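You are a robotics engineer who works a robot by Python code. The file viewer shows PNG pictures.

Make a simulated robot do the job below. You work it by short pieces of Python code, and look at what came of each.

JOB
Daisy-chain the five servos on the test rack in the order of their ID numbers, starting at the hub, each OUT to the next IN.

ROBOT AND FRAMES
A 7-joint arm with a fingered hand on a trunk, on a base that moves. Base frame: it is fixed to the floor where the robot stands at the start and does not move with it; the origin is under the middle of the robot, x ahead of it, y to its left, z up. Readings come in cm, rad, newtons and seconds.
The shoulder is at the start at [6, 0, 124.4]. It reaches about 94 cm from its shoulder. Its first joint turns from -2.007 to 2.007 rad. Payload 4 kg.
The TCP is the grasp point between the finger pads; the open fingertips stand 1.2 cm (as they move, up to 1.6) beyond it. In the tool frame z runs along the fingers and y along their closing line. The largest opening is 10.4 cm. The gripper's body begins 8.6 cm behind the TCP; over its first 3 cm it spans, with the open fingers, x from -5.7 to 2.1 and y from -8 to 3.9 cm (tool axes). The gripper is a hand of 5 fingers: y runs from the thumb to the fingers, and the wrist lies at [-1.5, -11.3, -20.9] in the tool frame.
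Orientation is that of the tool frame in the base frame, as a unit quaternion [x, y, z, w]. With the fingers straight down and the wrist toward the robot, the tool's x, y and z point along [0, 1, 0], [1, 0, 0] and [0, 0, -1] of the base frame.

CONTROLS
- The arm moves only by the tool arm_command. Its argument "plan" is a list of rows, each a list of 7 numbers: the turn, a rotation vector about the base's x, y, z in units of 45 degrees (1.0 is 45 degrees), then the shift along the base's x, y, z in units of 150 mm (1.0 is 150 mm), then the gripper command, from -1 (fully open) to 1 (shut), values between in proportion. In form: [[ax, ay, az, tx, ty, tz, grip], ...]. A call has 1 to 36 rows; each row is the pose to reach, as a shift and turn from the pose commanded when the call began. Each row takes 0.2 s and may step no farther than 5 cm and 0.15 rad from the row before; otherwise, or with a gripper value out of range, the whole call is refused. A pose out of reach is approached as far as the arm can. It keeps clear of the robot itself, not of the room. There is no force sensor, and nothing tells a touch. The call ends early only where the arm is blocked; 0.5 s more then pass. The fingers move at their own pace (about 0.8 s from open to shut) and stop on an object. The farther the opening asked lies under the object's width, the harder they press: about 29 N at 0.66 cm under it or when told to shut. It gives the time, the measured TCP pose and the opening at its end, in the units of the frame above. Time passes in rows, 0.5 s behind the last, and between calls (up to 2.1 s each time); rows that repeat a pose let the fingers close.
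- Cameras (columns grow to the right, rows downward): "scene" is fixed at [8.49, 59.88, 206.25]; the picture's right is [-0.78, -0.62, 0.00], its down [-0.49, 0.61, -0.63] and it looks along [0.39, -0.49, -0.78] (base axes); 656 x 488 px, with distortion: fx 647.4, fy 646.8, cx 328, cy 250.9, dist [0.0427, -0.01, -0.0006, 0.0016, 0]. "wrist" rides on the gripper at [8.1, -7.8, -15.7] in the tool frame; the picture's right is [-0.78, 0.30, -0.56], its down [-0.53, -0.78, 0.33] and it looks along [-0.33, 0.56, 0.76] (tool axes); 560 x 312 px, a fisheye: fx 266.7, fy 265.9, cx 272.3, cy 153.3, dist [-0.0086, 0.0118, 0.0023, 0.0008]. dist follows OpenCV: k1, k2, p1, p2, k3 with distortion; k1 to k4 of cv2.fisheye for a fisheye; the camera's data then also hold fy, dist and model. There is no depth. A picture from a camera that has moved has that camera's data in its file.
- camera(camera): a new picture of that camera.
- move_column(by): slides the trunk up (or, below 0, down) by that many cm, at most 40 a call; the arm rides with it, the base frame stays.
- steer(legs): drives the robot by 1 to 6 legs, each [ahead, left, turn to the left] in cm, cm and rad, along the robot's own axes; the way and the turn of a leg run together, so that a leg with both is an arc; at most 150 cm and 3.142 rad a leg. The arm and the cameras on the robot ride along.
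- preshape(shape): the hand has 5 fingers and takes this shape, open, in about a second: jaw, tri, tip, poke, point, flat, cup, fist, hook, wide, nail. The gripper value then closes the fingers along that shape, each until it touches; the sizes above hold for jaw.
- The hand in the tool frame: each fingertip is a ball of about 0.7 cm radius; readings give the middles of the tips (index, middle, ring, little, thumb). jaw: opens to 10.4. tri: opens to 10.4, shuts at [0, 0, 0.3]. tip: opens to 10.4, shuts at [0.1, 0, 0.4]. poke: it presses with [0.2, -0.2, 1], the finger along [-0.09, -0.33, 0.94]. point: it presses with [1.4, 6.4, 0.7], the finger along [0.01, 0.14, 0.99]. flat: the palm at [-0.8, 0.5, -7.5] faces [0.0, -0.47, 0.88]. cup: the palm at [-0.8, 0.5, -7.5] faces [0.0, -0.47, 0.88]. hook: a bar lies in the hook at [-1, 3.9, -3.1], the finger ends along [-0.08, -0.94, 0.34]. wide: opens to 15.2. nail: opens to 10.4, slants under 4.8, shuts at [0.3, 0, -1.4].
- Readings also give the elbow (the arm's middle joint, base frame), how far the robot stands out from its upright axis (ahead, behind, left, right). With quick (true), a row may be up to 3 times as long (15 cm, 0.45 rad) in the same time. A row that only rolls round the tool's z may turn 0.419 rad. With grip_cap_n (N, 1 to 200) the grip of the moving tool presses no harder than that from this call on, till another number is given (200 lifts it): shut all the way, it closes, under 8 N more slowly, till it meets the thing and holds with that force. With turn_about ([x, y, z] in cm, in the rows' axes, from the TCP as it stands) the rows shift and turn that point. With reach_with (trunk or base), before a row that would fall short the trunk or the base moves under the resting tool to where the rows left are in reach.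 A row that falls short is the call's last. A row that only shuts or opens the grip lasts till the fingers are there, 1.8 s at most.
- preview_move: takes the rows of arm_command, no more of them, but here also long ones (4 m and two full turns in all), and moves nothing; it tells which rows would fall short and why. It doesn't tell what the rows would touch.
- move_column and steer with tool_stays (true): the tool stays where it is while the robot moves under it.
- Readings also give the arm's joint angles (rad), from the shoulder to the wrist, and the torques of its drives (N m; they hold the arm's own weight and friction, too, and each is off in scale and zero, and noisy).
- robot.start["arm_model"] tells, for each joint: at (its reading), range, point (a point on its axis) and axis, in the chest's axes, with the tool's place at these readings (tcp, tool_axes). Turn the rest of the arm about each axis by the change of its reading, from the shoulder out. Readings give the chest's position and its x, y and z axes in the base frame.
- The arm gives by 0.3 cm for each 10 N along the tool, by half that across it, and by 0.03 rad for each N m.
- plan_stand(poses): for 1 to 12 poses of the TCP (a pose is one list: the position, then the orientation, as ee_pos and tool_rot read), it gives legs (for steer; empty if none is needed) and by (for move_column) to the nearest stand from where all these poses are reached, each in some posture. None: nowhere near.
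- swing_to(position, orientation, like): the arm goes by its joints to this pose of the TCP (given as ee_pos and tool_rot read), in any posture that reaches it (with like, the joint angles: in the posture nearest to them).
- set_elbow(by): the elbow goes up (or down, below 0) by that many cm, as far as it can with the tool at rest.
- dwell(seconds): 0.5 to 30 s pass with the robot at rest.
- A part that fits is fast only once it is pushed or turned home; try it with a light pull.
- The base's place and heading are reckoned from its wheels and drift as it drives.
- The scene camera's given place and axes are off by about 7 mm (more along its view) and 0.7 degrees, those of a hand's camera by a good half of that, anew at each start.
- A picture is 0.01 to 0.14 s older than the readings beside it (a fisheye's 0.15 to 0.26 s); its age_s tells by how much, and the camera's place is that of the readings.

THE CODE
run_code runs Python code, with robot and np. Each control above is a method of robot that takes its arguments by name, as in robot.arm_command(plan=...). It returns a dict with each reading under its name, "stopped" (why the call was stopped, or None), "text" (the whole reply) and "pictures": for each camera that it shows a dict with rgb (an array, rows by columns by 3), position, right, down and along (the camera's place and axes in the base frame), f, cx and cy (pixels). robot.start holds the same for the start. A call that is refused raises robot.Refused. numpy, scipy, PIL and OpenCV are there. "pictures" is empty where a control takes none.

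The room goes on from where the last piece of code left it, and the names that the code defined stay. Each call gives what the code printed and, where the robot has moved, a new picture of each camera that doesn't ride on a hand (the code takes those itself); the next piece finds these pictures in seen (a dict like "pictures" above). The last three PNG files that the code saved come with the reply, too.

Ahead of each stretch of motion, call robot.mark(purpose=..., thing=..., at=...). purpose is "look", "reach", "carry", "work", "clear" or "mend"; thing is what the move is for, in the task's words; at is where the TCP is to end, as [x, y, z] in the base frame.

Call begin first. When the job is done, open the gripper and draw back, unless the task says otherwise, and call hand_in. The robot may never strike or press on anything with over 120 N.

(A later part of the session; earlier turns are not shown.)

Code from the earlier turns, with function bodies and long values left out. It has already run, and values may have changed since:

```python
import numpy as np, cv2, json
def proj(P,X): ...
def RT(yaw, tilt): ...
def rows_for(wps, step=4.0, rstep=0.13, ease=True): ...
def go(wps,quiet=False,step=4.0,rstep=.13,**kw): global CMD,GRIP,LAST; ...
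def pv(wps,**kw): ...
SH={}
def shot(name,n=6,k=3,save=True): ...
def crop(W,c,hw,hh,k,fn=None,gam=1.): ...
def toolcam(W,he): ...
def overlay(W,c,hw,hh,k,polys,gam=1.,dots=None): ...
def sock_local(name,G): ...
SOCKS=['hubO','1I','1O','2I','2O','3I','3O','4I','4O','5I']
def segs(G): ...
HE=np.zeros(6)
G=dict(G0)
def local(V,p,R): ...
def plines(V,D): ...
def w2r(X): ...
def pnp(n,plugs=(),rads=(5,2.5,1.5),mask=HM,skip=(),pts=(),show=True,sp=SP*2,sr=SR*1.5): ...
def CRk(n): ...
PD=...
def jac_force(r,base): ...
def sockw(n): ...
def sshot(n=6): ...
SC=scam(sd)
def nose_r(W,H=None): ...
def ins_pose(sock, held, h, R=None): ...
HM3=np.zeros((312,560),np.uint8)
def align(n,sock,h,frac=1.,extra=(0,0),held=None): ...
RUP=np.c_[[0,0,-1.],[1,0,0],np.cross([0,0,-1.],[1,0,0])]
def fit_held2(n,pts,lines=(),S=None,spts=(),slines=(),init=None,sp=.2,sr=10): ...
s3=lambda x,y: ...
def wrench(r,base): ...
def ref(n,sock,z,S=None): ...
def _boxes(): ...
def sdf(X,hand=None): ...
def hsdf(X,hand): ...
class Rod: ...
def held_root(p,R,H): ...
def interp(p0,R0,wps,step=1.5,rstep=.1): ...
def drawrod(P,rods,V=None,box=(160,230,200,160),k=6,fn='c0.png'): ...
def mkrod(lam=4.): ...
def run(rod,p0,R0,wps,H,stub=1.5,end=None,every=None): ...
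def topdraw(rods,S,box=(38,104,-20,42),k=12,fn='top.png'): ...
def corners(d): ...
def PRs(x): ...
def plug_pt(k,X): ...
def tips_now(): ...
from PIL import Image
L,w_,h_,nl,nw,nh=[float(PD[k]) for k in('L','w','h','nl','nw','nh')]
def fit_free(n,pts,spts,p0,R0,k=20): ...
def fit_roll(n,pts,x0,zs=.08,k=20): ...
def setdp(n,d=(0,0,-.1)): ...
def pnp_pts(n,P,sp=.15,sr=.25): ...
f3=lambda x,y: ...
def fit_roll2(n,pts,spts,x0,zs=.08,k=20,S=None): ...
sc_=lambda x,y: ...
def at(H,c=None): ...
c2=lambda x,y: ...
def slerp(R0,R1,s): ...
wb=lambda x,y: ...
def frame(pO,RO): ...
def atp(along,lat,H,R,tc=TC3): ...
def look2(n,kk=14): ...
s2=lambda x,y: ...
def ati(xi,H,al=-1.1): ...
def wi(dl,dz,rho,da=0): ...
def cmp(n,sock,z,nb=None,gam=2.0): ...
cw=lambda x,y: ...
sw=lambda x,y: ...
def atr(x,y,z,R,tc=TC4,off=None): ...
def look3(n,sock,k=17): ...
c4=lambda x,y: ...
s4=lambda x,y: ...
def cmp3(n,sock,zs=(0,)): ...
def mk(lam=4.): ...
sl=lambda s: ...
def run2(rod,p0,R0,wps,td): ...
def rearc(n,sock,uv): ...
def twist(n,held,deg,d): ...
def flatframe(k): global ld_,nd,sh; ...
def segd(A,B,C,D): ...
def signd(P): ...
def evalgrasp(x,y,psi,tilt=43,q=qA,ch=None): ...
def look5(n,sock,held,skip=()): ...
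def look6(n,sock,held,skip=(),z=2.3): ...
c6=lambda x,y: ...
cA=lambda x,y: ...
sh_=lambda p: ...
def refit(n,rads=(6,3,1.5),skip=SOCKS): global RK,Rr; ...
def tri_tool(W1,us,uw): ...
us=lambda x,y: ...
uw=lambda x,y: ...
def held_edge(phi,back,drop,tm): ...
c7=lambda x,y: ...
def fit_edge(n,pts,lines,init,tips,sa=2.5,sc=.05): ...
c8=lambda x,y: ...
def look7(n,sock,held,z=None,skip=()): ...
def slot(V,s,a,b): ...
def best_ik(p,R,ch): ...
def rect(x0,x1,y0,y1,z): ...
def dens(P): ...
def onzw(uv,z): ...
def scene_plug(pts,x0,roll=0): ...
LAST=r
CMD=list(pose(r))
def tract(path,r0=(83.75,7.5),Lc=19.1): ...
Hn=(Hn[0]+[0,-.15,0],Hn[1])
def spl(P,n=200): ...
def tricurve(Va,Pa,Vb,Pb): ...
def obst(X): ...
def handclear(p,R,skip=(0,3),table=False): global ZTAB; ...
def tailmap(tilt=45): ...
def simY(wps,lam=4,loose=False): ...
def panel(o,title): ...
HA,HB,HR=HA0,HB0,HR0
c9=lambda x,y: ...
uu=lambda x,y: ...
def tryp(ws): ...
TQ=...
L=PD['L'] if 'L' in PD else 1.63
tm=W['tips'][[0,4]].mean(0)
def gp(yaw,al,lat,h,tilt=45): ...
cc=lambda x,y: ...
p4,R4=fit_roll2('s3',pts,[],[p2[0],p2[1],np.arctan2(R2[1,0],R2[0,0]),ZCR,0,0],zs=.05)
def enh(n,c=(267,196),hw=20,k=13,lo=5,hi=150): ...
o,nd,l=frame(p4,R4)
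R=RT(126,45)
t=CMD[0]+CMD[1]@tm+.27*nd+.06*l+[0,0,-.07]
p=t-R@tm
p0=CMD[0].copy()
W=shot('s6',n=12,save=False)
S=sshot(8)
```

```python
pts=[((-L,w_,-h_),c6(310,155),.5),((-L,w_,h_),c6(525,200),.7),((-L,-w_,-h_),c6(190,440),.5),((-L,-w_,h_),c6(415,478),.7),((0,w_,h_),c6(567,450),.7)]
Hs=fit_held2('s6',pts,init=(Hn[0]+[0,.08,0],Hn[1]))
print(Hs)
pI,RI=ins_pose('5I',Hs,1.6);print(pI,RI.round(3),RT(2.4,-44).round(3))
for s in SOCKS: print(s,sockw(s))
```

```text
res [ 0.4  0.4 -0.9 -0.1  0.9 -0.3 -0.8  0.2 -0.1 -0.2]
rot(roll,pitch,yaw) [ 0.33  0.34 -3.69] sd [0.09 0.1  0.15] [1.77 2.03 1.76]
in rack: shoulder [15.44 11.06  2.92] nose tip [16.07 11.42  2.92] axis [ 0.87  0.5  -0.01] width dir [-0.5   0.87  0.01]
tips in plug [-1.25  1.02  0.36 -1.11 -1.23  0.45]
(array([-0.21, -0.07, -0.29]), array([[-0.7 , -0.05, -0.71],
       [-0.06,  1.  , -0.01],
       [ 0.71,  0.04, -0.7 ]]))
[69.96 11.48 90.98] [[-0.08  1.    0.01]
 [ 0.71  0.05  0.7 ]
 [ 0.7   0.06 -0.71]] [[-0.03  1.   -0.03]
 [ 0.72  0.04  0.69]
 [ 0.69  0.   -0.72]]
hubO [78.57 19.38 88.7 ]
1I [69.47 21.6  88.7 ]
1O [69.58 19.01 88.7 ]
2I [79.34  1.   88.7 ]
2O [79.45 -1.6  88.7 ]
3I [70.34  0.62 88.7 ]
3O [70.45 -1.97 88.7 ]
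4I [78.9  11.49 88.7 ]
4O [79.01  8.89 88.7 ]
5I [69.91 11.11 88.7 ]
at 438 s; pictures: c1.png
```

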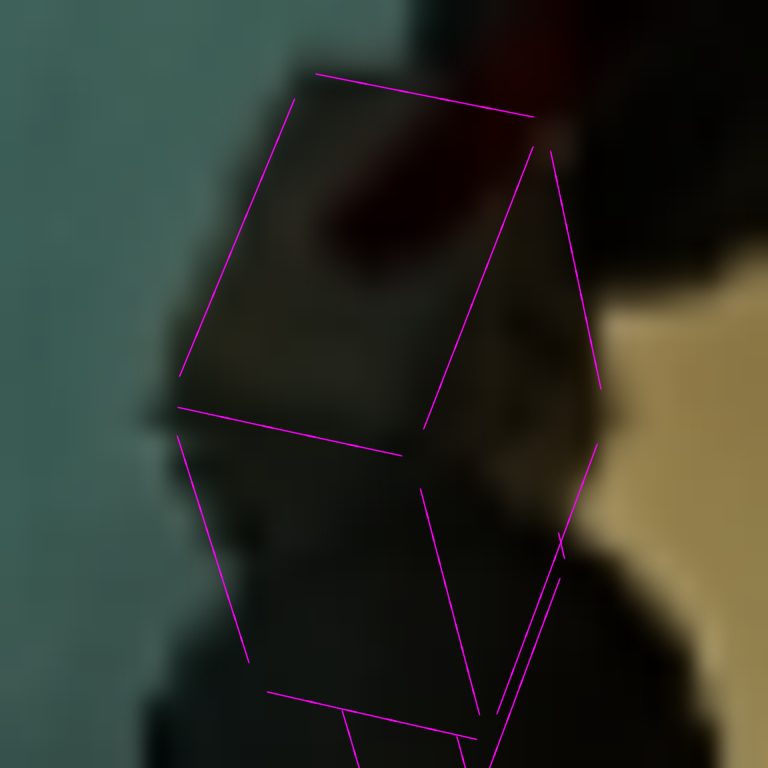

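```python
RI=RT(2.4,-44.5)
pI,RI=ins_pose('5I',Hs,1.6,RI)
R0=CMD[1];p0=CMD[0].copy();A=sockw('4O')+[0,0,1.63]
def arch(a,b,top,n=20):
    s=np.linspace(0,np.pi,n);a=np.array(a);b=np.array(b)
    P=a+(b-a)*((1-np.cos(s))/2)[:,None];P[:,2]+=np.sin(s)**.6*(top-a[2]);return P
RC=arch(sockw('hubO')+[0,0,1.6],sockw('1I')+[0,0,1.6],97.3)
def cclear(p,R,C):
    s=np.linspace(0,1,8)[:,None,None];X=p+(HA+(HB-HA)*s)@R.T
    d=np.linalg.norm(X[:,:,None]-C,axis=-1).min((0,2))-HR;return d.min()
path=[([88,19.5,95],.1),([85.5,17,98.5],.28),([81.5,15,100.3],.48),([77,13.5,100.3],.68),([73,12.3,98.5],.86),(pI+[.5,.2,4],.98),(pI+[0,0,1.0],1.),(pI,1.)]
for p,s in path:
    R=slerp(R0,RI,s);p=np.array(p,float);rear=p+R@(Hs[0]-Hs[1][:,0]*L)
    print(s,p,'anchor in tool',(R.T@(A-p)).round(1),'dist',np.linalg.norm(A-rear).round(1),'rear dir',(-R@Hs[1][:,0]).round(2),'z',R[:,2].round(2),'clear',handclear(p,R).min().round(1),handclear(p,R).argmin(),'redC',cclear(p,R,RC).round(1))
wps=[(np.array(p,float),slerp(R0,RI,s),None,st) for (p,s),st in zip(path,[3,3,3,3,3,2.5,1.5,.6])]
pv(wps,rstep=.11)
```

```text
0.1 [88.  19.5 95. ] anchor in tool [12.3 -6.2 -5.1] dist 13.5 rear dir [-0.91 -0.4   0.11] z [ 0.52  0.39 -0.77] clear 8.1 1 redC 5.4
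0.28 [85.5 17.  98.5] anchor in tool [ 8.6 -9.9  1.4] dist 12.9 rear dir [-0.92 -0.16  0.35] z [ 0.38  0.37 -0.85] clear 9.0 0 redC 7.6
0.48 [ 81.5  15.  100.3] anchor in tool [  0.2 -10.5   5.8] dist 12.8 rear dir [-0.78  0.05  0.63] z [ 0.22  0.41 -0.89] clear 9.0 0 redC 7.7
0.68 [ 77.   13.5 100.3] anchor in tool [-7.5 -5.1  6.4] dist 12.7 rear dir [-0.49  0.14  0.86] z [ 0.08  0.5  -0.86] clear 9.0 0 redC 7.6
0.86 [73.  12.3 98.5] anchor in tool [-9.3  3.   4.4] dist 12.1 rear dir [-0.18  0.1   0.98] z [-0.    0.61 -0.79] clear 9.0 0 redC 7.8
0.98 [70.51 11.68 94.97] anchor in tool [-5.9  8.1  1.2] dist 10.9 rear dir [0.03 0.02 1.  ] z [-0.03  0.69 -0.73] clear 6.4 14 redC 8.5
1.0 [70.01 11.48 91.97] anchor in tool [-3.3  8.9 -0.9] dist 9.8 rear dir [0.06 0.01 1.  ] z [-0.03  0.7  -0.71] clear 3.2 11 redC 9.3
1.0 [70.01 11.48 90.97] anchor in tool [-2.6  8.9 -1.6] dist 9.5 rear dir [0.06 0.01 1.  ] z [-0.03  0.7  -0.71] clear 2.3 11 redC 9.4
31 every row is in reach
fingertips at the last pose, as now bent (base frame): [[71.0, 10.7, 92.2], [69.9, 6.9, 94.3], [69.8, 5.3, 93.6], [69.7, 4.1, 93.3], [68.7, 10.5, 92.3]]
at 438 s; pictures: scene
```

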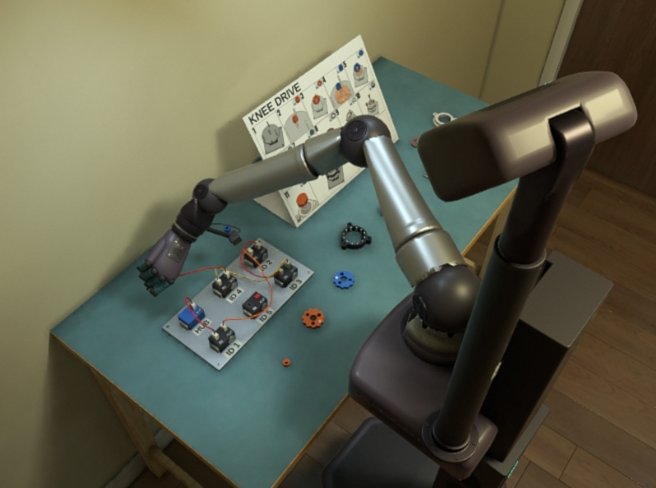

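```python
path=[([89,18.5,95],.08),([87.5,13,98.5],.22),([84.5,8,100.5],.38),([80,5,101.3],.56),([75.3,5.5,100.5],.74),([72,8.5,98.3],.9),(pI+[.3,-.4,4],1.),(pI+[0,0,1.0],1.),(pI,1.)]
for p,s in path:
    R=slerp(R0,RI,s);p=np.array(p,float);rear=p+R@(Hs[0]-Hs[1][:,0]*L)
    print(s,p,'anchor in tool',(R.T@(A-p)).round(1),'dist',np.linalg.norm(A-rear).round(1),'clear',handclear(p,R).min().round(1),handclear(p,R).argmin(),'redC',cclear(p,R,RC).round(1),'cam',(p+R@[8.1,-7.8,-15.7]).round(0),'wrist',(p+R@[-1.5,-11.3,-20.9]).round(0))
wps=[(np.array(p,float),slerp(R0,RI,s),None,st) for (p,s),st in zip(path,[3,3,3,3,3,3,2.5,1.5,.6])]
pv(wps,rstep=.12)
```

```text
0.08 [89.  18.5 95. ] anchor in tool [12.9 -4.3 -5.5] dist 13.3 clear 8.2 2 redC 5.9 cam [ 79.   3. 101.] wrist [ 84.   1. 110.]
0.22 [87.5 13.  98.5] anchor in tool [11.5 -4.5  1.6] dist 11.9 clear 9.0 0 redC 9.4 cam [ 75.  -0. 105.] wrist [ 82.  -5. 113.]
0.38 [ 84.5   8.  100.5] anchor in tool [ 7.6 -4.3  7.6] dist 12.1 clear 9.0 0 redC 12.9 cam [ 71.  -3. 109.] wrist [ 78. -10. 114.]
0.56 [ 80.    5.  101.3] anchor in tool [ 1.7 -2.7 11.2] dist 13.0 clear 9.0 0 redC 15.1 cam [ 67.  -3. 112.] wrist [ 72. -13. 114.]
0.74 [ 75.3   5.5 100.5] anchor in tool [-4.   1.1 10.6] dist 13.0 clear 9.0 0 redC 14.4 cam [ 64.  -1. 114.] wrist [ 66. -12. 114.]
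0.9 [72.   8.5 98.3] anchor in tool [-6.5  5.6  6.3] dist 12.1 clear 9.0 0 redC 11.5 cam [ 63.   3. 114.] wrist [ 62.  -8. 112.]
1.0 [70.31 11.08 94.97] anchor in tool [-5.1  8.6  1.5] dist 10.9 clear 5.8 14 redC 9.3 cam [ 63.   6. 112.] wrist [ 60.  -5. 109.]
1.0 [70.01 11.48 91.97] anchor in tool [-3.3  8.9 -0.9] dist 9.8 clear 3.2 11 redC 9.3 cam [ 62.   6. 109.] wrist [ 59.  -5. 106.]
1.0 [70.01 11.48 90.97] anchor in tool [-2.6  8.9 -1.6] dist 9.5 clear 2.3 11 redC 9.4 cam [ 62.   6. 108.] wrist [ 59.  -5. 105.]
29 every row is in reach
fingertips at the last pose, as now bent (base frame): [[71.0, 10.7, 92.2], [69.9, 6.9, 94.3], [69.8, 5.3, 93.6], [69.7, 4.1, 93.3], [68.7, 10.5, 92.3]]
at 438 s; pictures: scene
```

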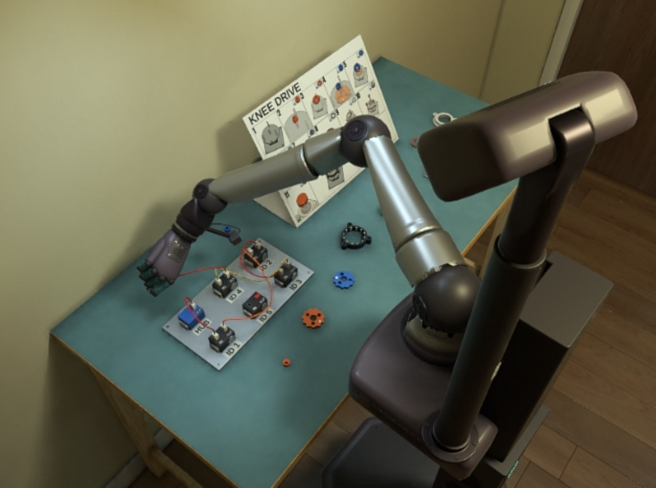

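```python
path=[([89,17.5,95],.06),([87.5,11,98],.19),([84,5,99.7],.35),([78.5,2.8,100.2],.54),([73.8,4.5,99.8],.74),([71,8.5,98],.9),(pI+[.1,-.3,3.5],1.),(pI+[0,0,2.0],1.)]
for p,s in path:
    R=slerp(R0,RI,s);p=np.array(p,float);rear=p+R@(Hs[0]-Hs[1][:,0]*L)
    print(s,'anchor in tool',(R.T@(A-p)).round(1),'dist',np.linalg.norm(A-rear).round(1),'clear',handclear(p,R).min().round(1),'wrist-sign',signd(p+R@[-1.5,-11.3,-20.9]).round(1))
wps=[(np.array(p,float),slerp(R0,RI,s),None,st) for (p,s),st in zip(path,[3,3,3,3,3,3,2.,1.])]
rows,*_=rows_for(wps,rstep=.12);tx=robot.preview_move(plan=rows)['text'];print(len(rows),tx[:200])
if tx.startswith('every row'):
    go(wps,rstep=.12,grip_cap_n=6)
    W,S=look6('s7','5I',Hs,skip=SOCKS,z=4.5)
    Image.fromarray(np.vstack([np.array(crop(W,(280,156),280,156,2,gam=.8)),np.array(crop(S,(255,295),80,55,7,gam=.8))])).save('c2.png')
```

```text
0.06 anchor in tool [12.6 -2.8 -5.3] dist 12.6 clear 7.9 wrist-sign [16.9]
0.19 anchor in tool [11.4 -1.7  1.6] dist 11.0 clear 9.0 wrist-sign [13.1]
0.35 anchor in tool [ 8.  -0.7  8. ] dist 11.8 clear 9.0 wrist-sign [14.6]
0.54 anchor in tool [ 1.9  0.3 11.5] dist 12.9 clear 9.0 wrist-sign [20.5]
0.74 anchor in tool [-3.9  3.  10.6] dist 13.3 clear 9.0 wrist-sign [25.7]
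0.9 anchor in tool [-6.5  6.6  6. ] dist 12.5 clear 8.7 wrist-sign [29.1]
1.0 anchor in tool [-4.8  8.8  1.1] dist 10.8 clear 5.4 wrist-sign [29.6]
1.0 anchor in tool [-4.   8.9 -0.2] dist 10.2 clear 4.2 wrist-sign [29.1]
27 every row is in reach
fingertips at the last pose, as now bent (base frame): [[71.0, 10.7, 94.2], [69.9, 6.9, 96.3], [69.8, 5.3, 95.6], [69.7, 4.1, 95.3], [68.7, 10.5, 94.3]]
t 443.8 n 27 pos [70.01 11.37 93.05] err [ 0.   -0.11  0.08] roterr [-0.11 -0.08 -0.07] w 0.84 q [ 1.25  1.53  1.19  2.22  0.81 -0.33 -1.47] tips [0.36, 1.03, -1.39] [0.31, -1.23, -1.45] chest [24.25, 0.59, 116.91]
s7 edges 58 med 0.27 dp [0.08 0.2  0.22] [-0.04 -0.11  0.02] TCP [70.09 11.57 93.27] minus cmd [0.08 0.09 0.3 ] [-0.15 -0.19 -0.05]
nose rel socket [0.09 0.09 3.9 ] axis [-0.06 -0.01 -1.  ] width [ 1.   -0.01 -0.06]
at 444 s; pictures: scene, c0.png, c1.png, c2.png
```

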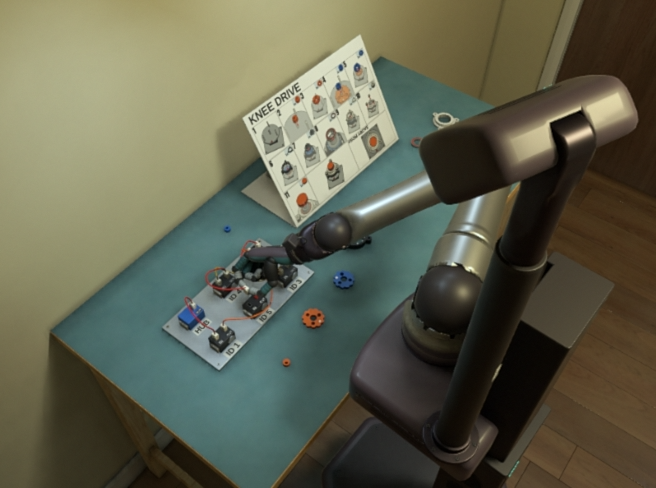

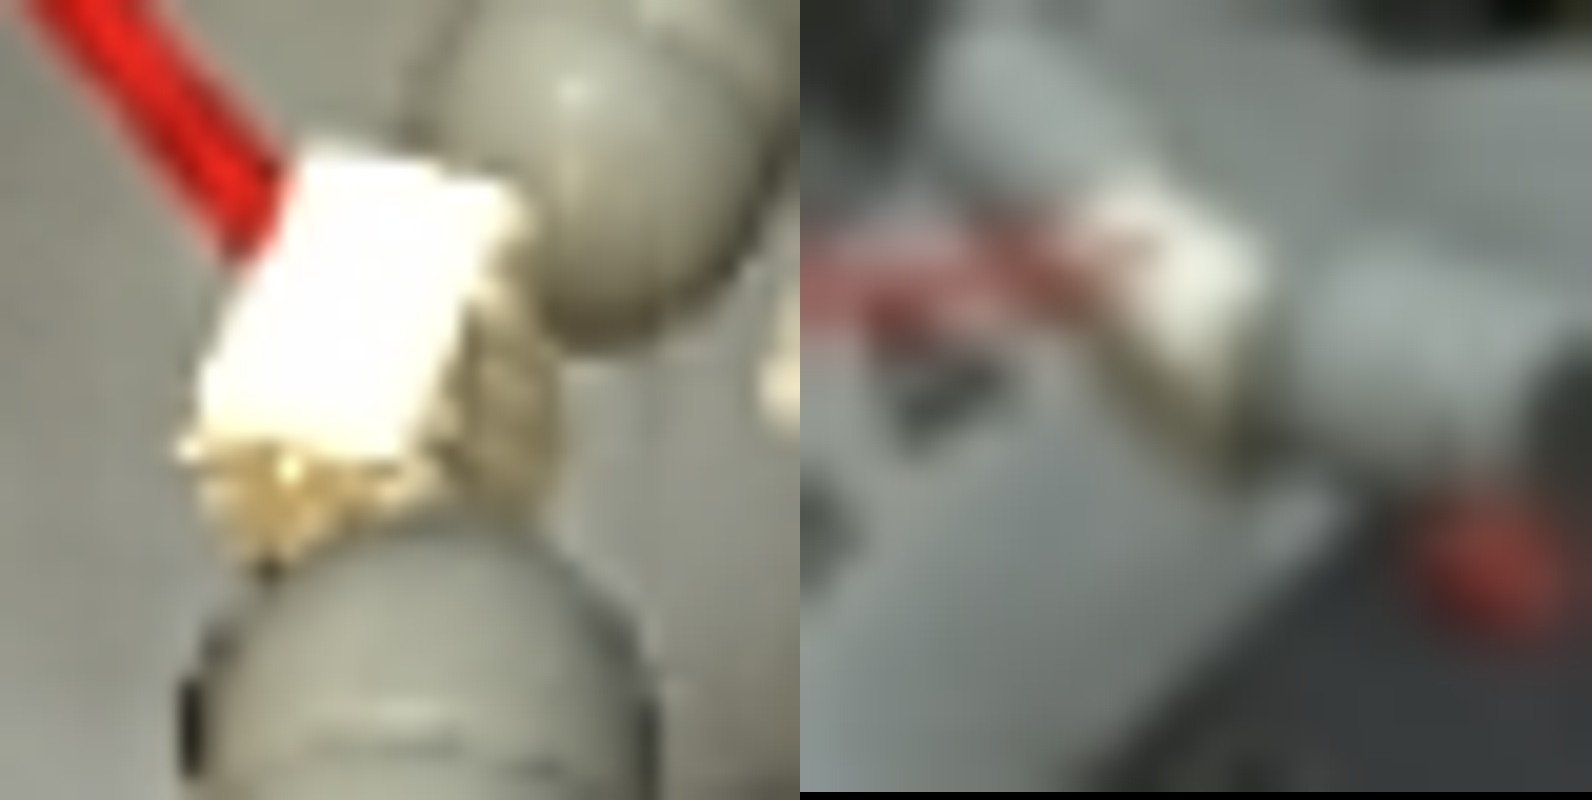

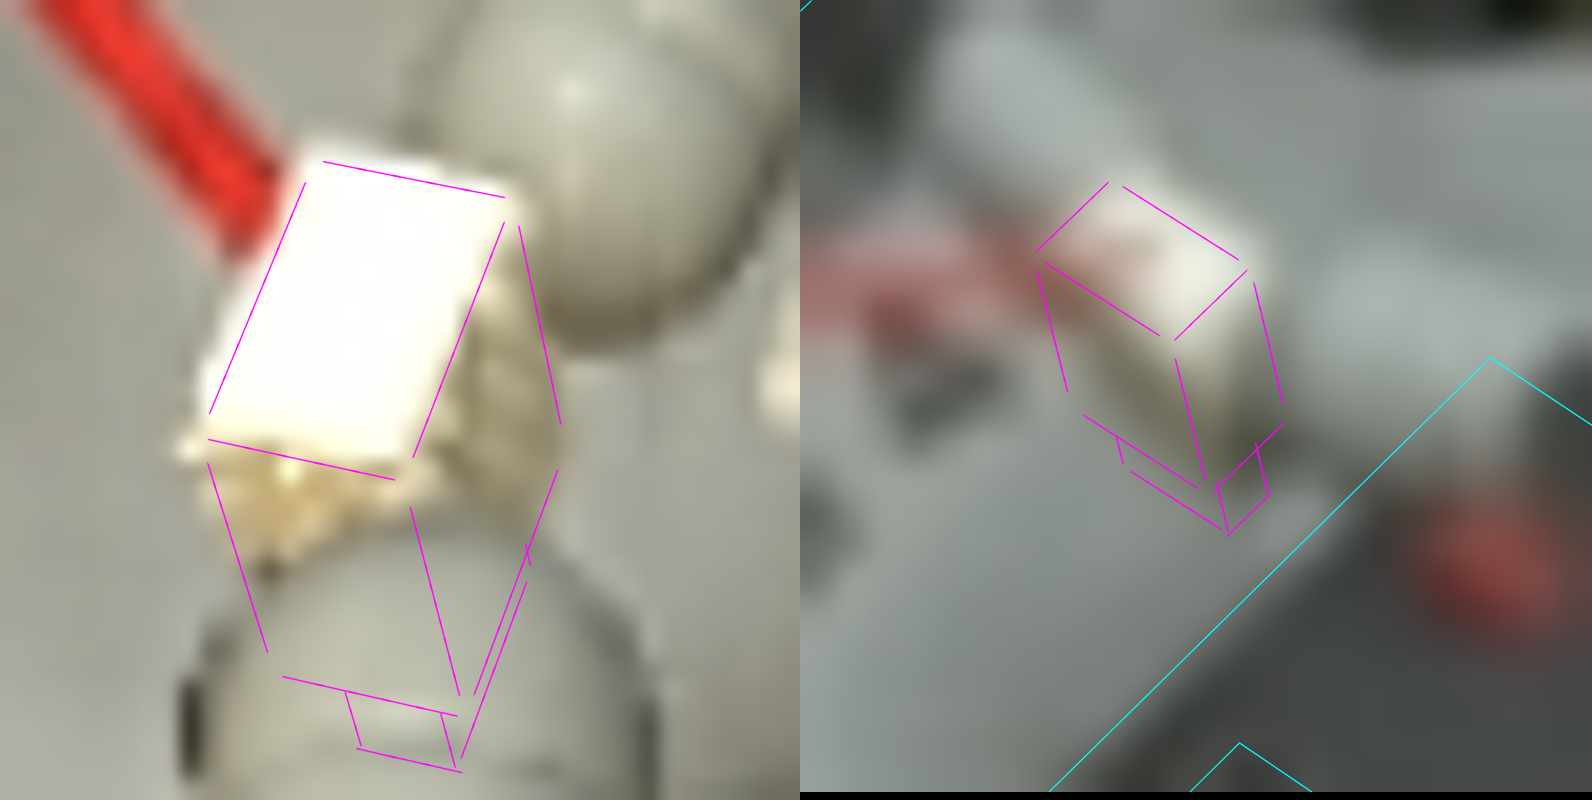

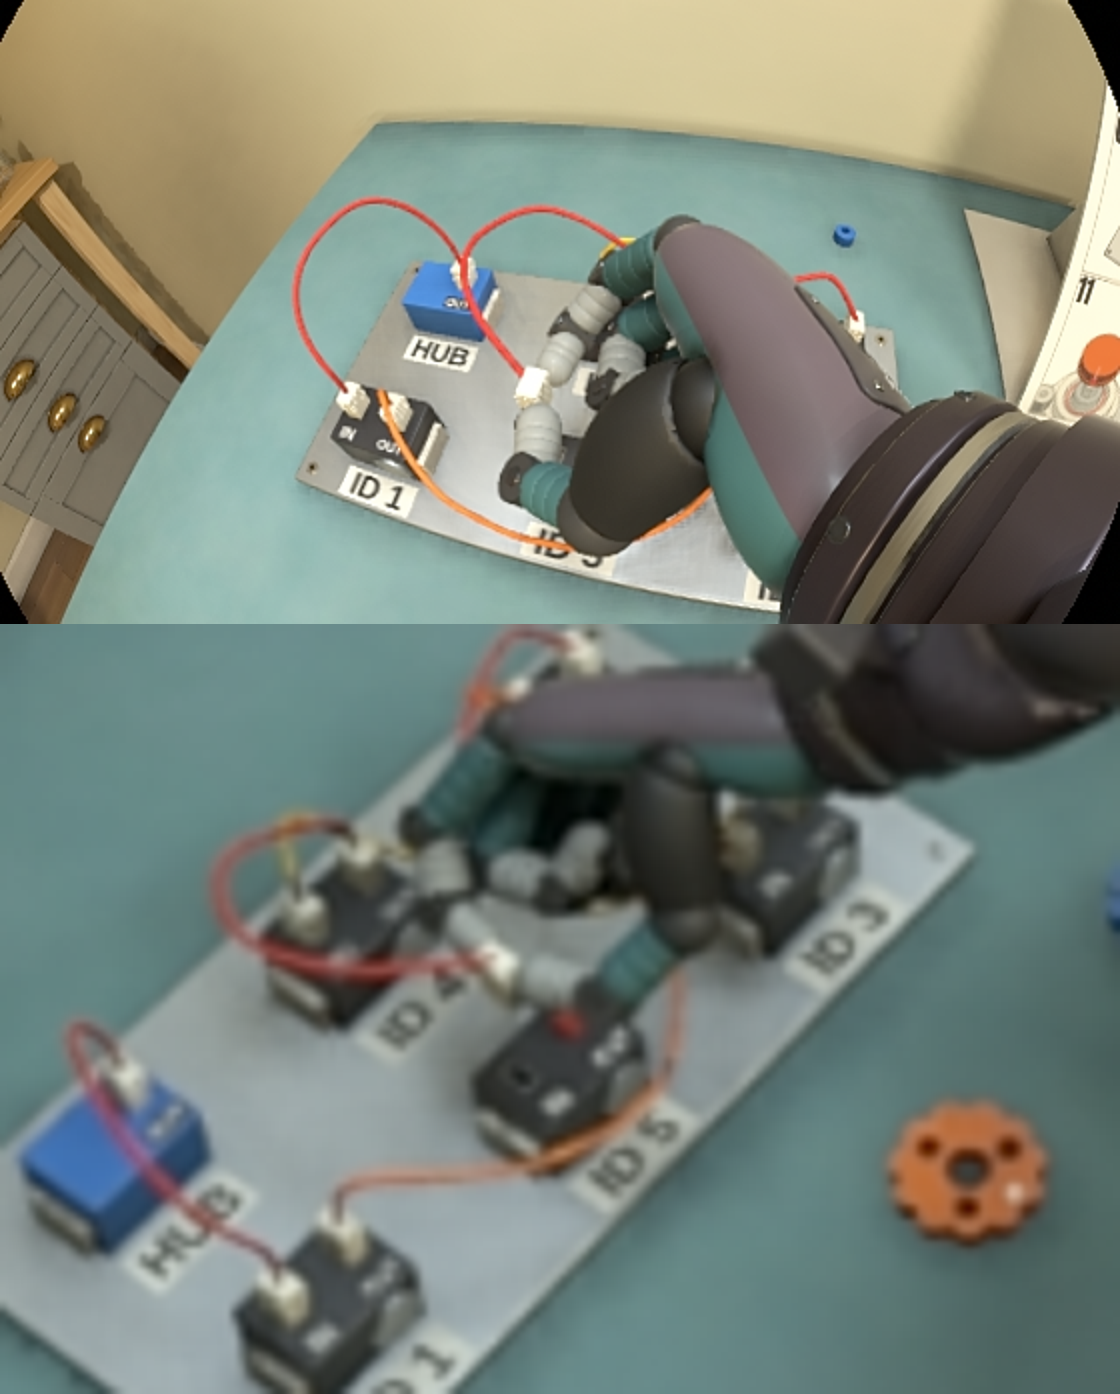

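```python
p,R=align('s7','5I',1.2,.5,held=Hs)
print(handclear(p,R).round(1))
go([(p,R,None,.9)],grip_cap_n=8)
W,S=look6('s8','5I',Hs,skip=SOCKS,z=2.3)
Image.fromarray(np.vstack([np.array(crop(W,(280,156),280,156,2,gam=.8)),np.array(crop(S,(255,295),80,55,7,gam=.8))])).save('c2.png')
```

```text
turn [ 0.23 -1.75  0.19] nose shift [-0.08 -0.09 -2.7 ]
[ 9.   3.   4.3  9.   2.3  4.4  3.   2.4  2.3  2.5  1.8  1.7  3.   2.2  2.1  6.8  4.3  2.3  6.3 17.3]
t 445.1 n 4 pos [69.87 11.3  90.29] err [-0.03 -0.09  0.02] roterr [-0.16  0.14 -0.36] w 0.84 q [ 1.27  1.64  1.14  2.2   0.69 -0.34 -1.49] tips [0.36, 1.03, -1.39] [0.31, -1.23, -1.45] chest [24.24, 0.59, 116.91]
s8 edges 63 med 0.23 dp [0.09 0.29 0.02] [ 0.08 -0.07 -0.06] TCP [69.96 11.59 90.31] minus cmd [0.06 0.21 0.04] [-0.07  0.06 -0.42]
nose rel socket [-0.02  0.12  0.94] axis [-0.03 -0.   -1.  ] width [ 1.   -0.01 -0.03]
at 445 s; pictures: scene, c0.png, c1.png, c2.png
```

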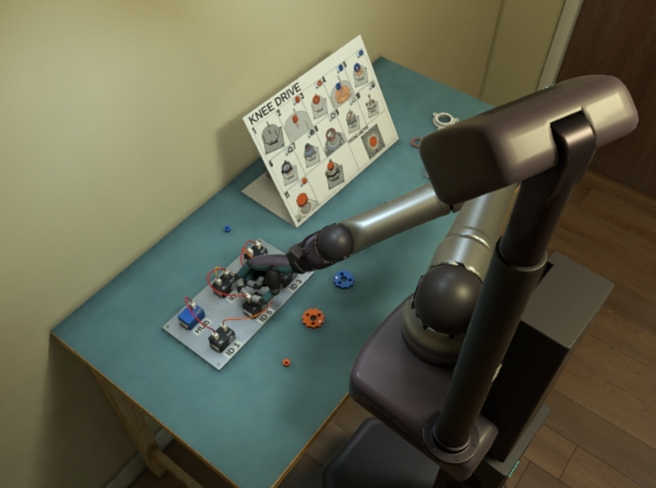

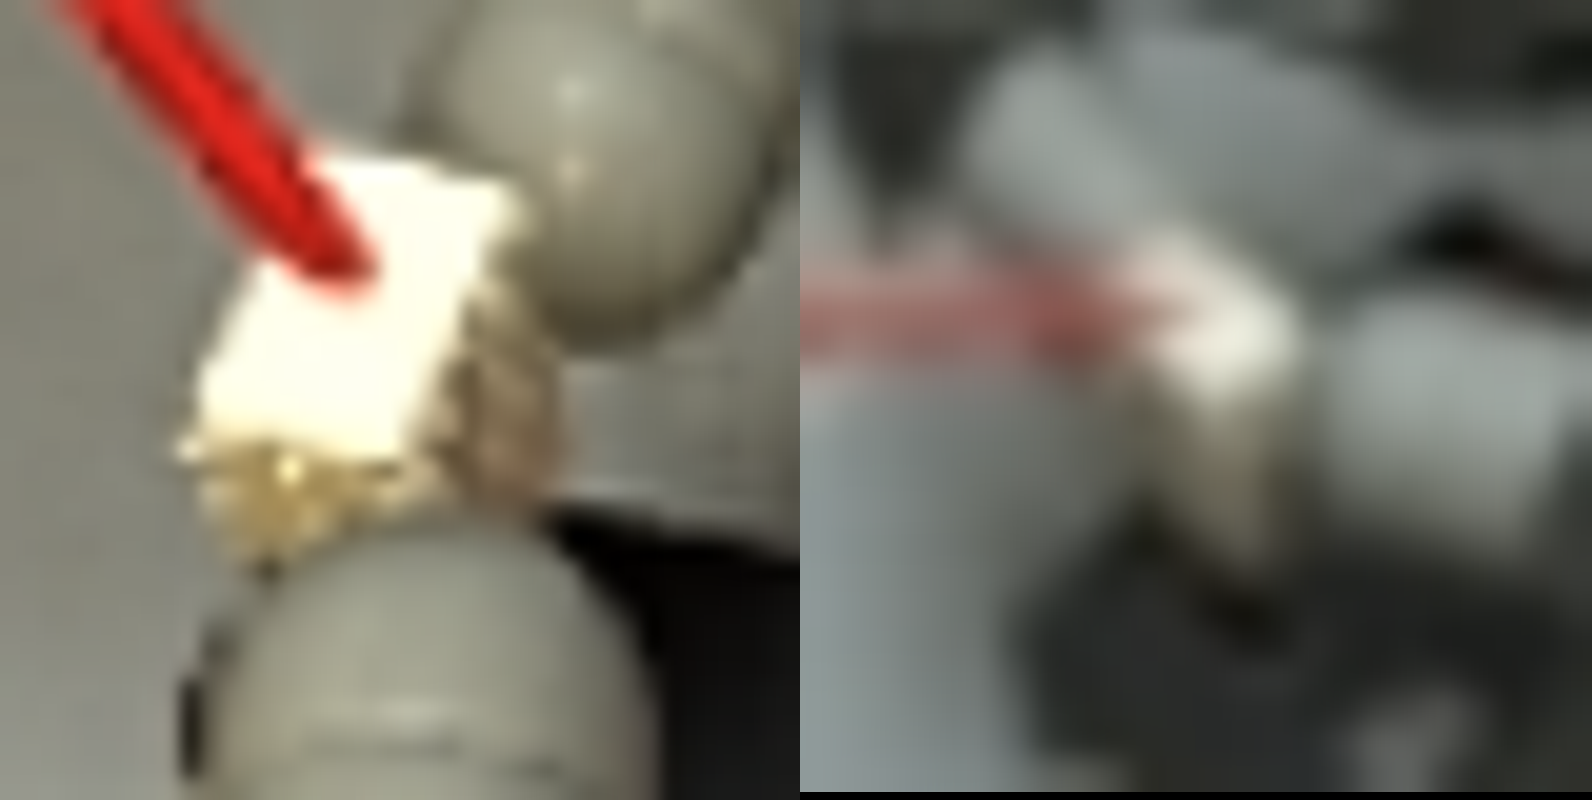

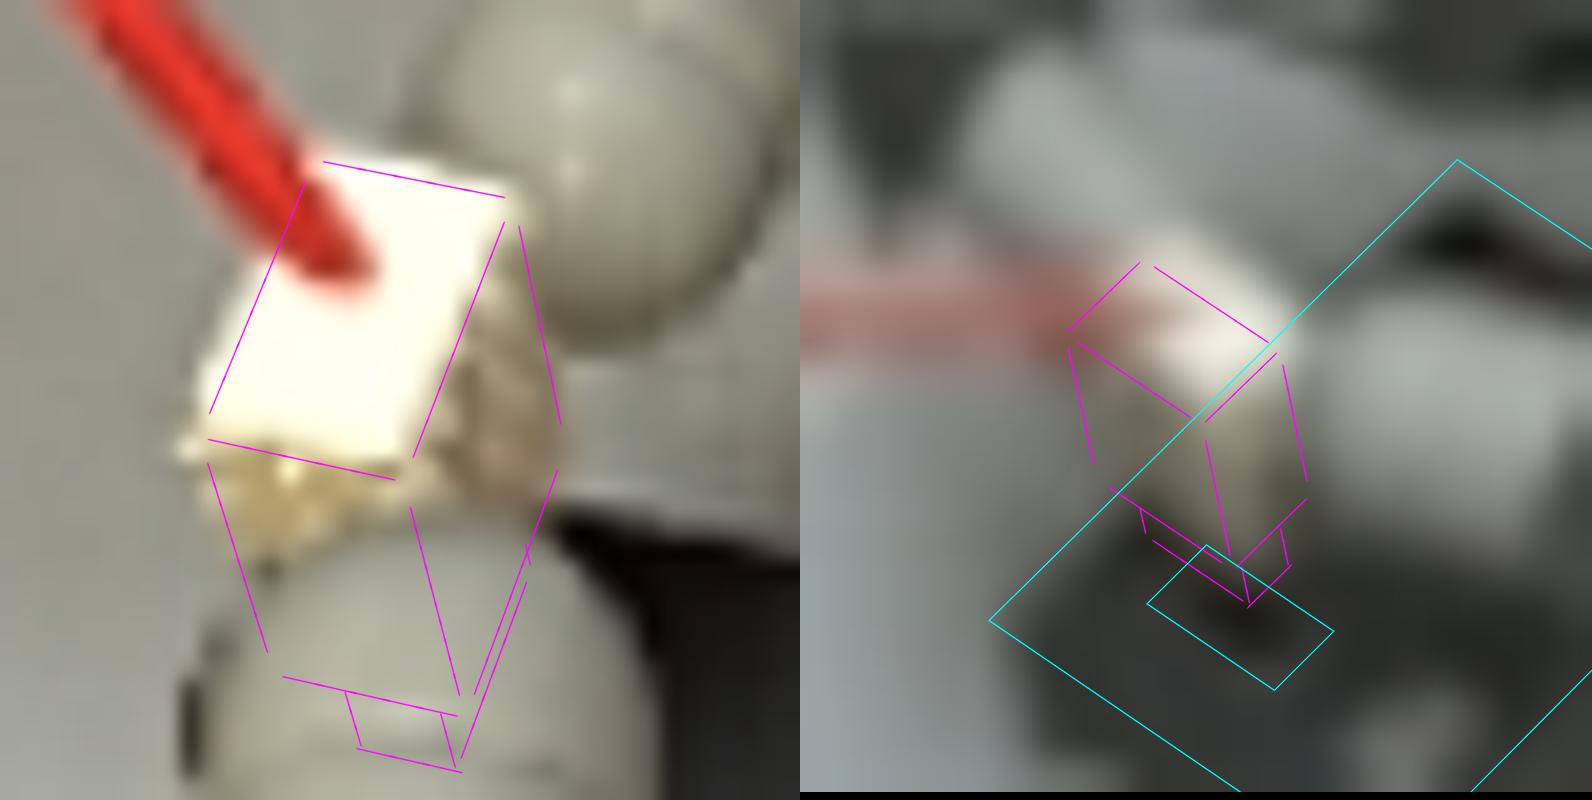

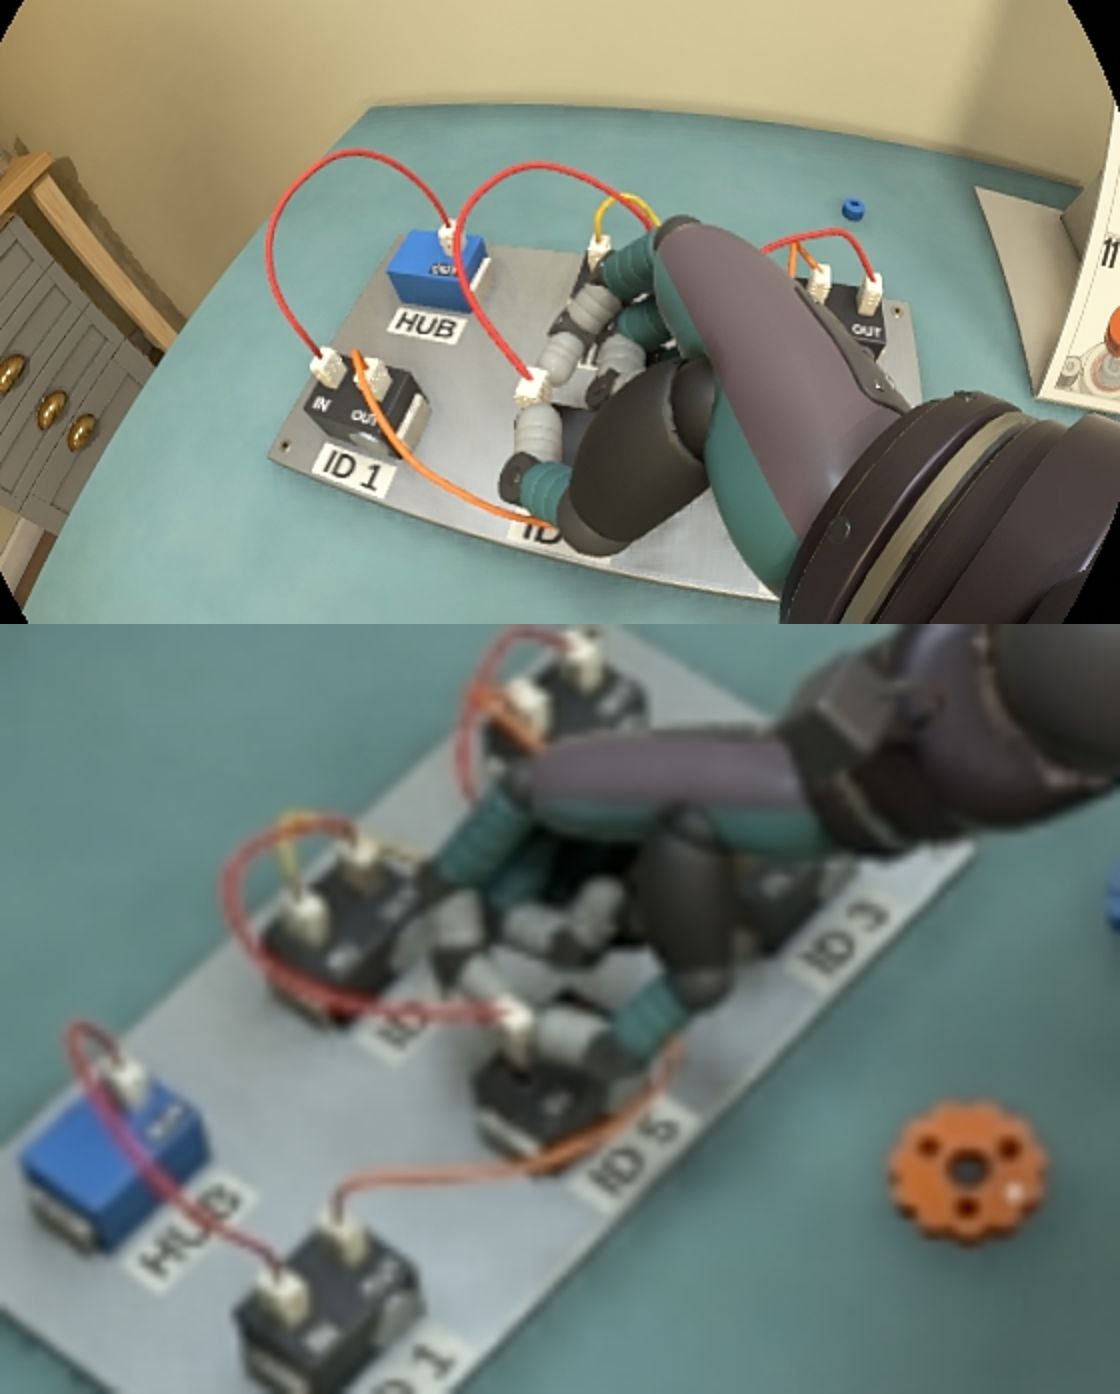

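```python
W=SH['s8'];V=CRk('s8')
ls=[(proj(V,np.linspace(a_,b_,8)),(255,0,255)) for a_,b_,t,_,_ in segs(G)]
for s in SOCKS:
    if s!='5I': ls+=plines(local(V,sock_local(s,G),RUP),PD)
Image.fromarray(overlay(W,(215,180),95,85,8,ls,gam=1.)).save('c1.png')
Image.fromarray(overlay(W,(415,160),55,50,12,ls,gam=1.)).save('c2.png')
```

```text
at 445 s; pictures: c1.png, c2.png
```

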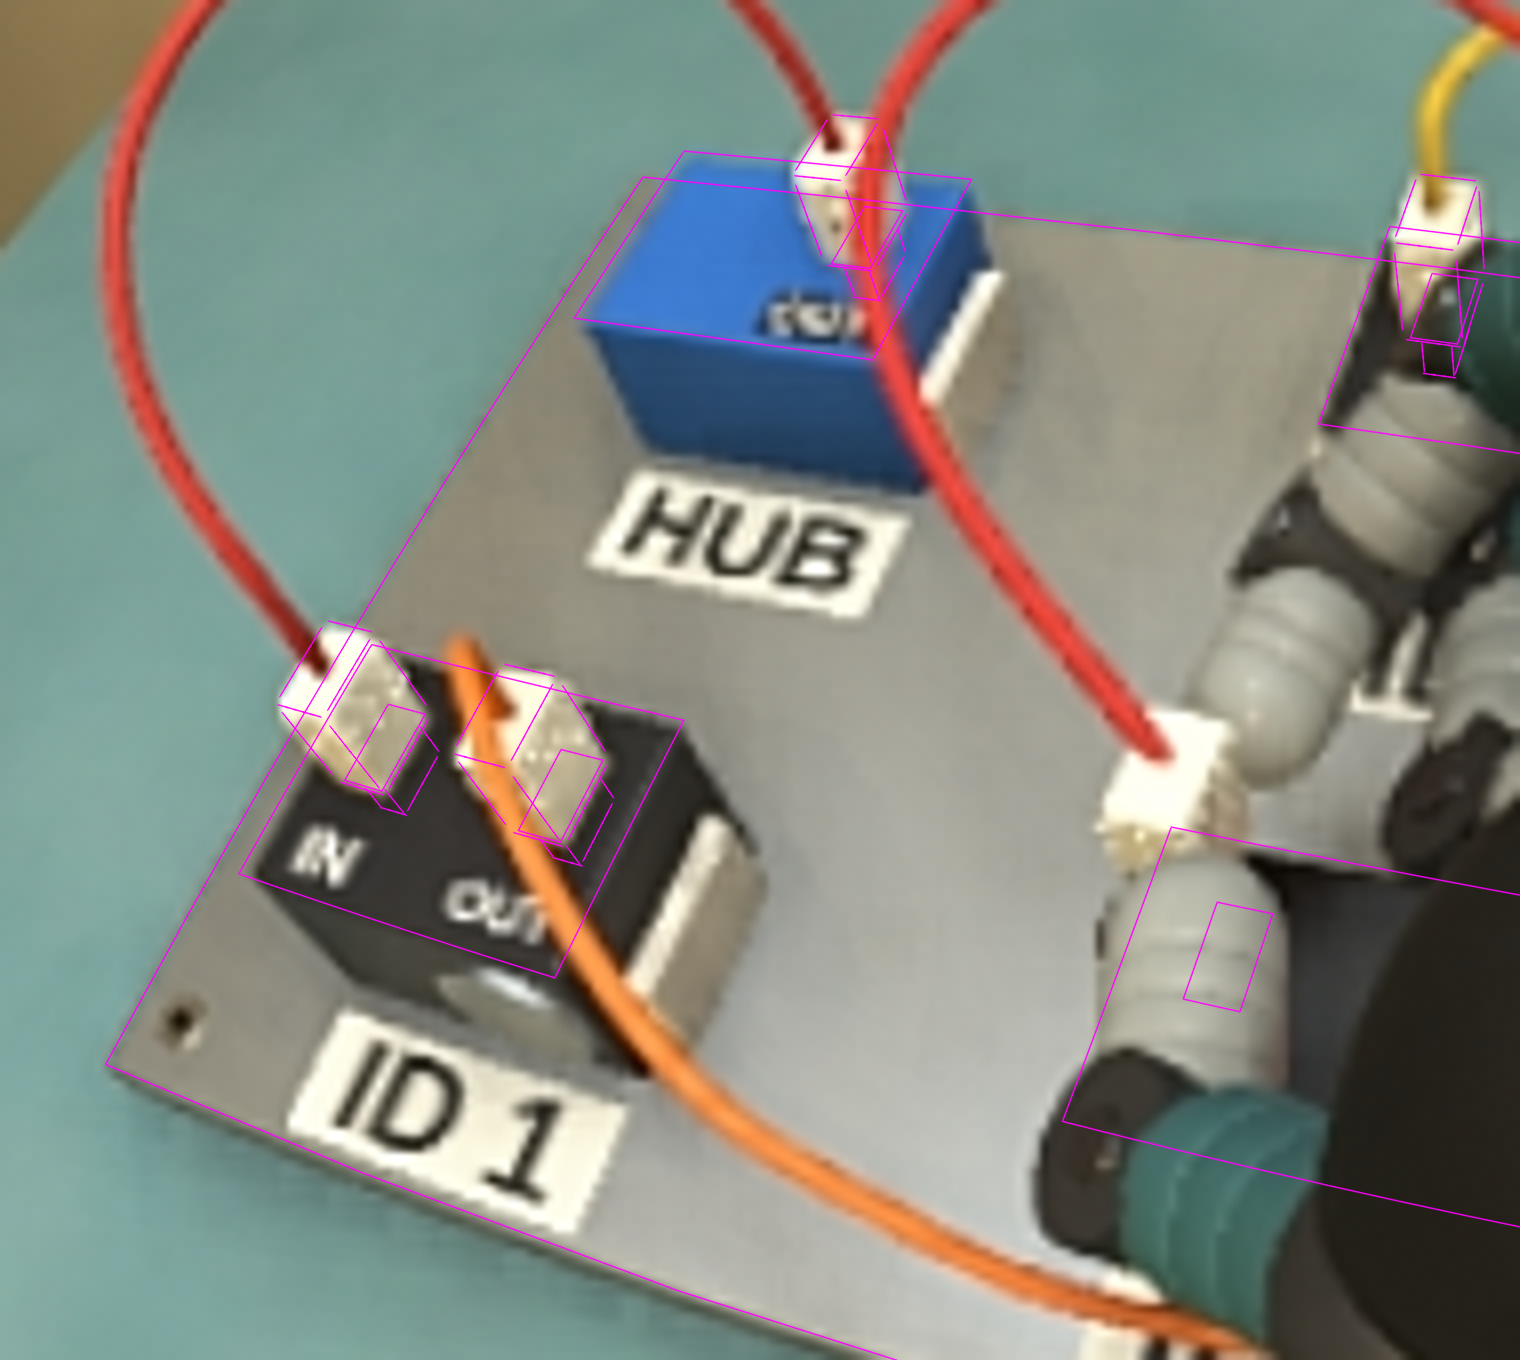

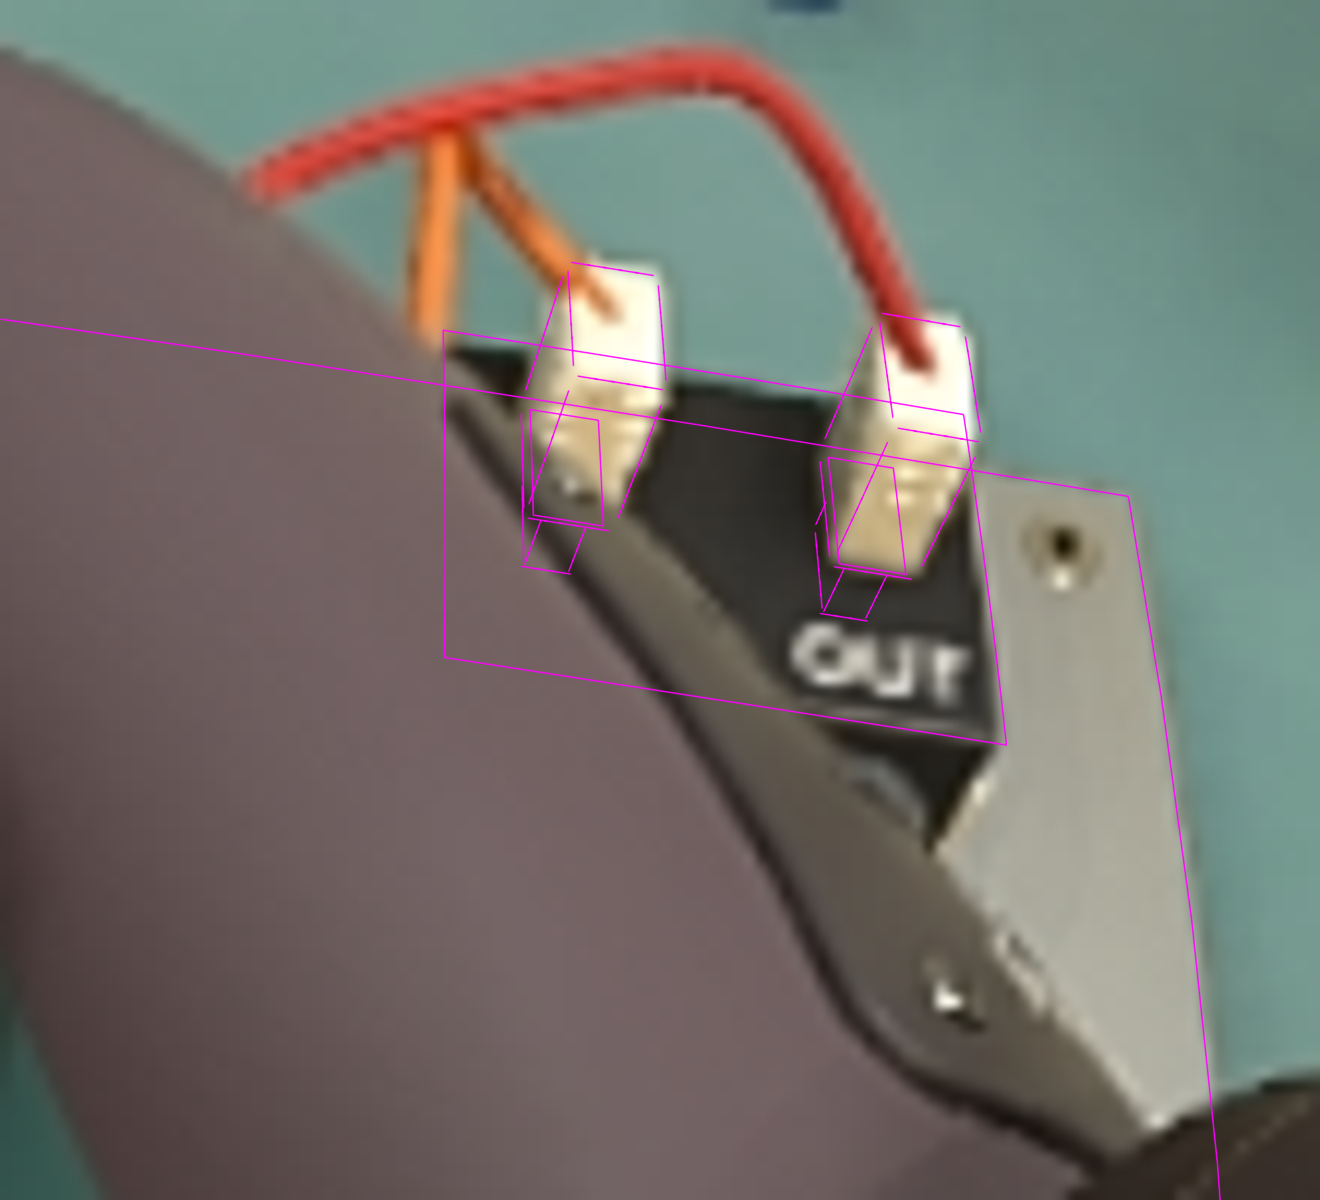

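```python
pr=w2r(W['vp']+W['vR']@Hs[0]);Rp=nose_r(W,Hs)[1];Vs=local(SC,pr,Rp)
for X in [(-L,w_,h_),(-L,-w_,h_),(-L,-w_,-h_),(-L,w_,-h_),(0,-w_,-h_),(nl,-.46,-.19)]:
    uv=proj(Vs,np.array(X,float))[0];print(X,((uv-W['so']+.5)*33+[800,0]).round())
pts=[((-L,w_,-h_),c6(310,150),.5),((-L,w_,h_),c6(522,195),.6),((-L,-w_,-h_),c6(190,438),.5),((-L,-w_,h_),c6(410,478),.6),((0,w_,h_),c6(570,450),.7)]
spts=[((-L,w_,h_),s3(1162,232),.4),((-L,-w_,h_),s3(1297,330),.3),((-L,-w_,-h_),s3(1220,402),.3),((0,-w_,-h_),s3(1252,550),.5)]
Hs2=fit_held2('s8',pts,S=S,spts=spts,init=(Hs[0]+[.05,-.07,-.12],Hs[1]),sp=.12,sr=5)
print(nose_r(W,Hs2)[0]-sock_local('5I',G))
```

```text
(-1.63, 0.6, 0.37) [1143.  259.]
(-1.63, -0.6, 0.37) [1280.  350.]
(-1.63, -0.6, -0.37) [1202.  425.]
(-1.63, 0.6, -0.37) [1065.  334.]
(0, -0.6, -0.37) [1233.  570.]
(0.7315843496844958, -0.46, -0.19) [1250.  606.]
res [ 0.5  0.4 -0.5 -0.1  0.8 -0.3 -0.5  0.1 -0.1 -0.2 -0.1  0.6  0.   0.  -0.1  0.3 -0.1  0.1]
rot(roll,pitch,yaw) [ 0.   -0.01 -0.18] sd [0.04 0.04 0.05] [1.38 1.67 1.44]
in rack: shoulder [-4.62  1.34  1.9 ] nose tip [-4.65  1.34  1.17] axis [-0.04 -0.   -1.  ] width dir [ 1.   -0.01 -0.04]
tips in plug [-1.03  1.15  0.28 -0.88 -1.11  0.37]
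[-0.15  0.04  1.17]
at 445 s; pictures: c1.png
```

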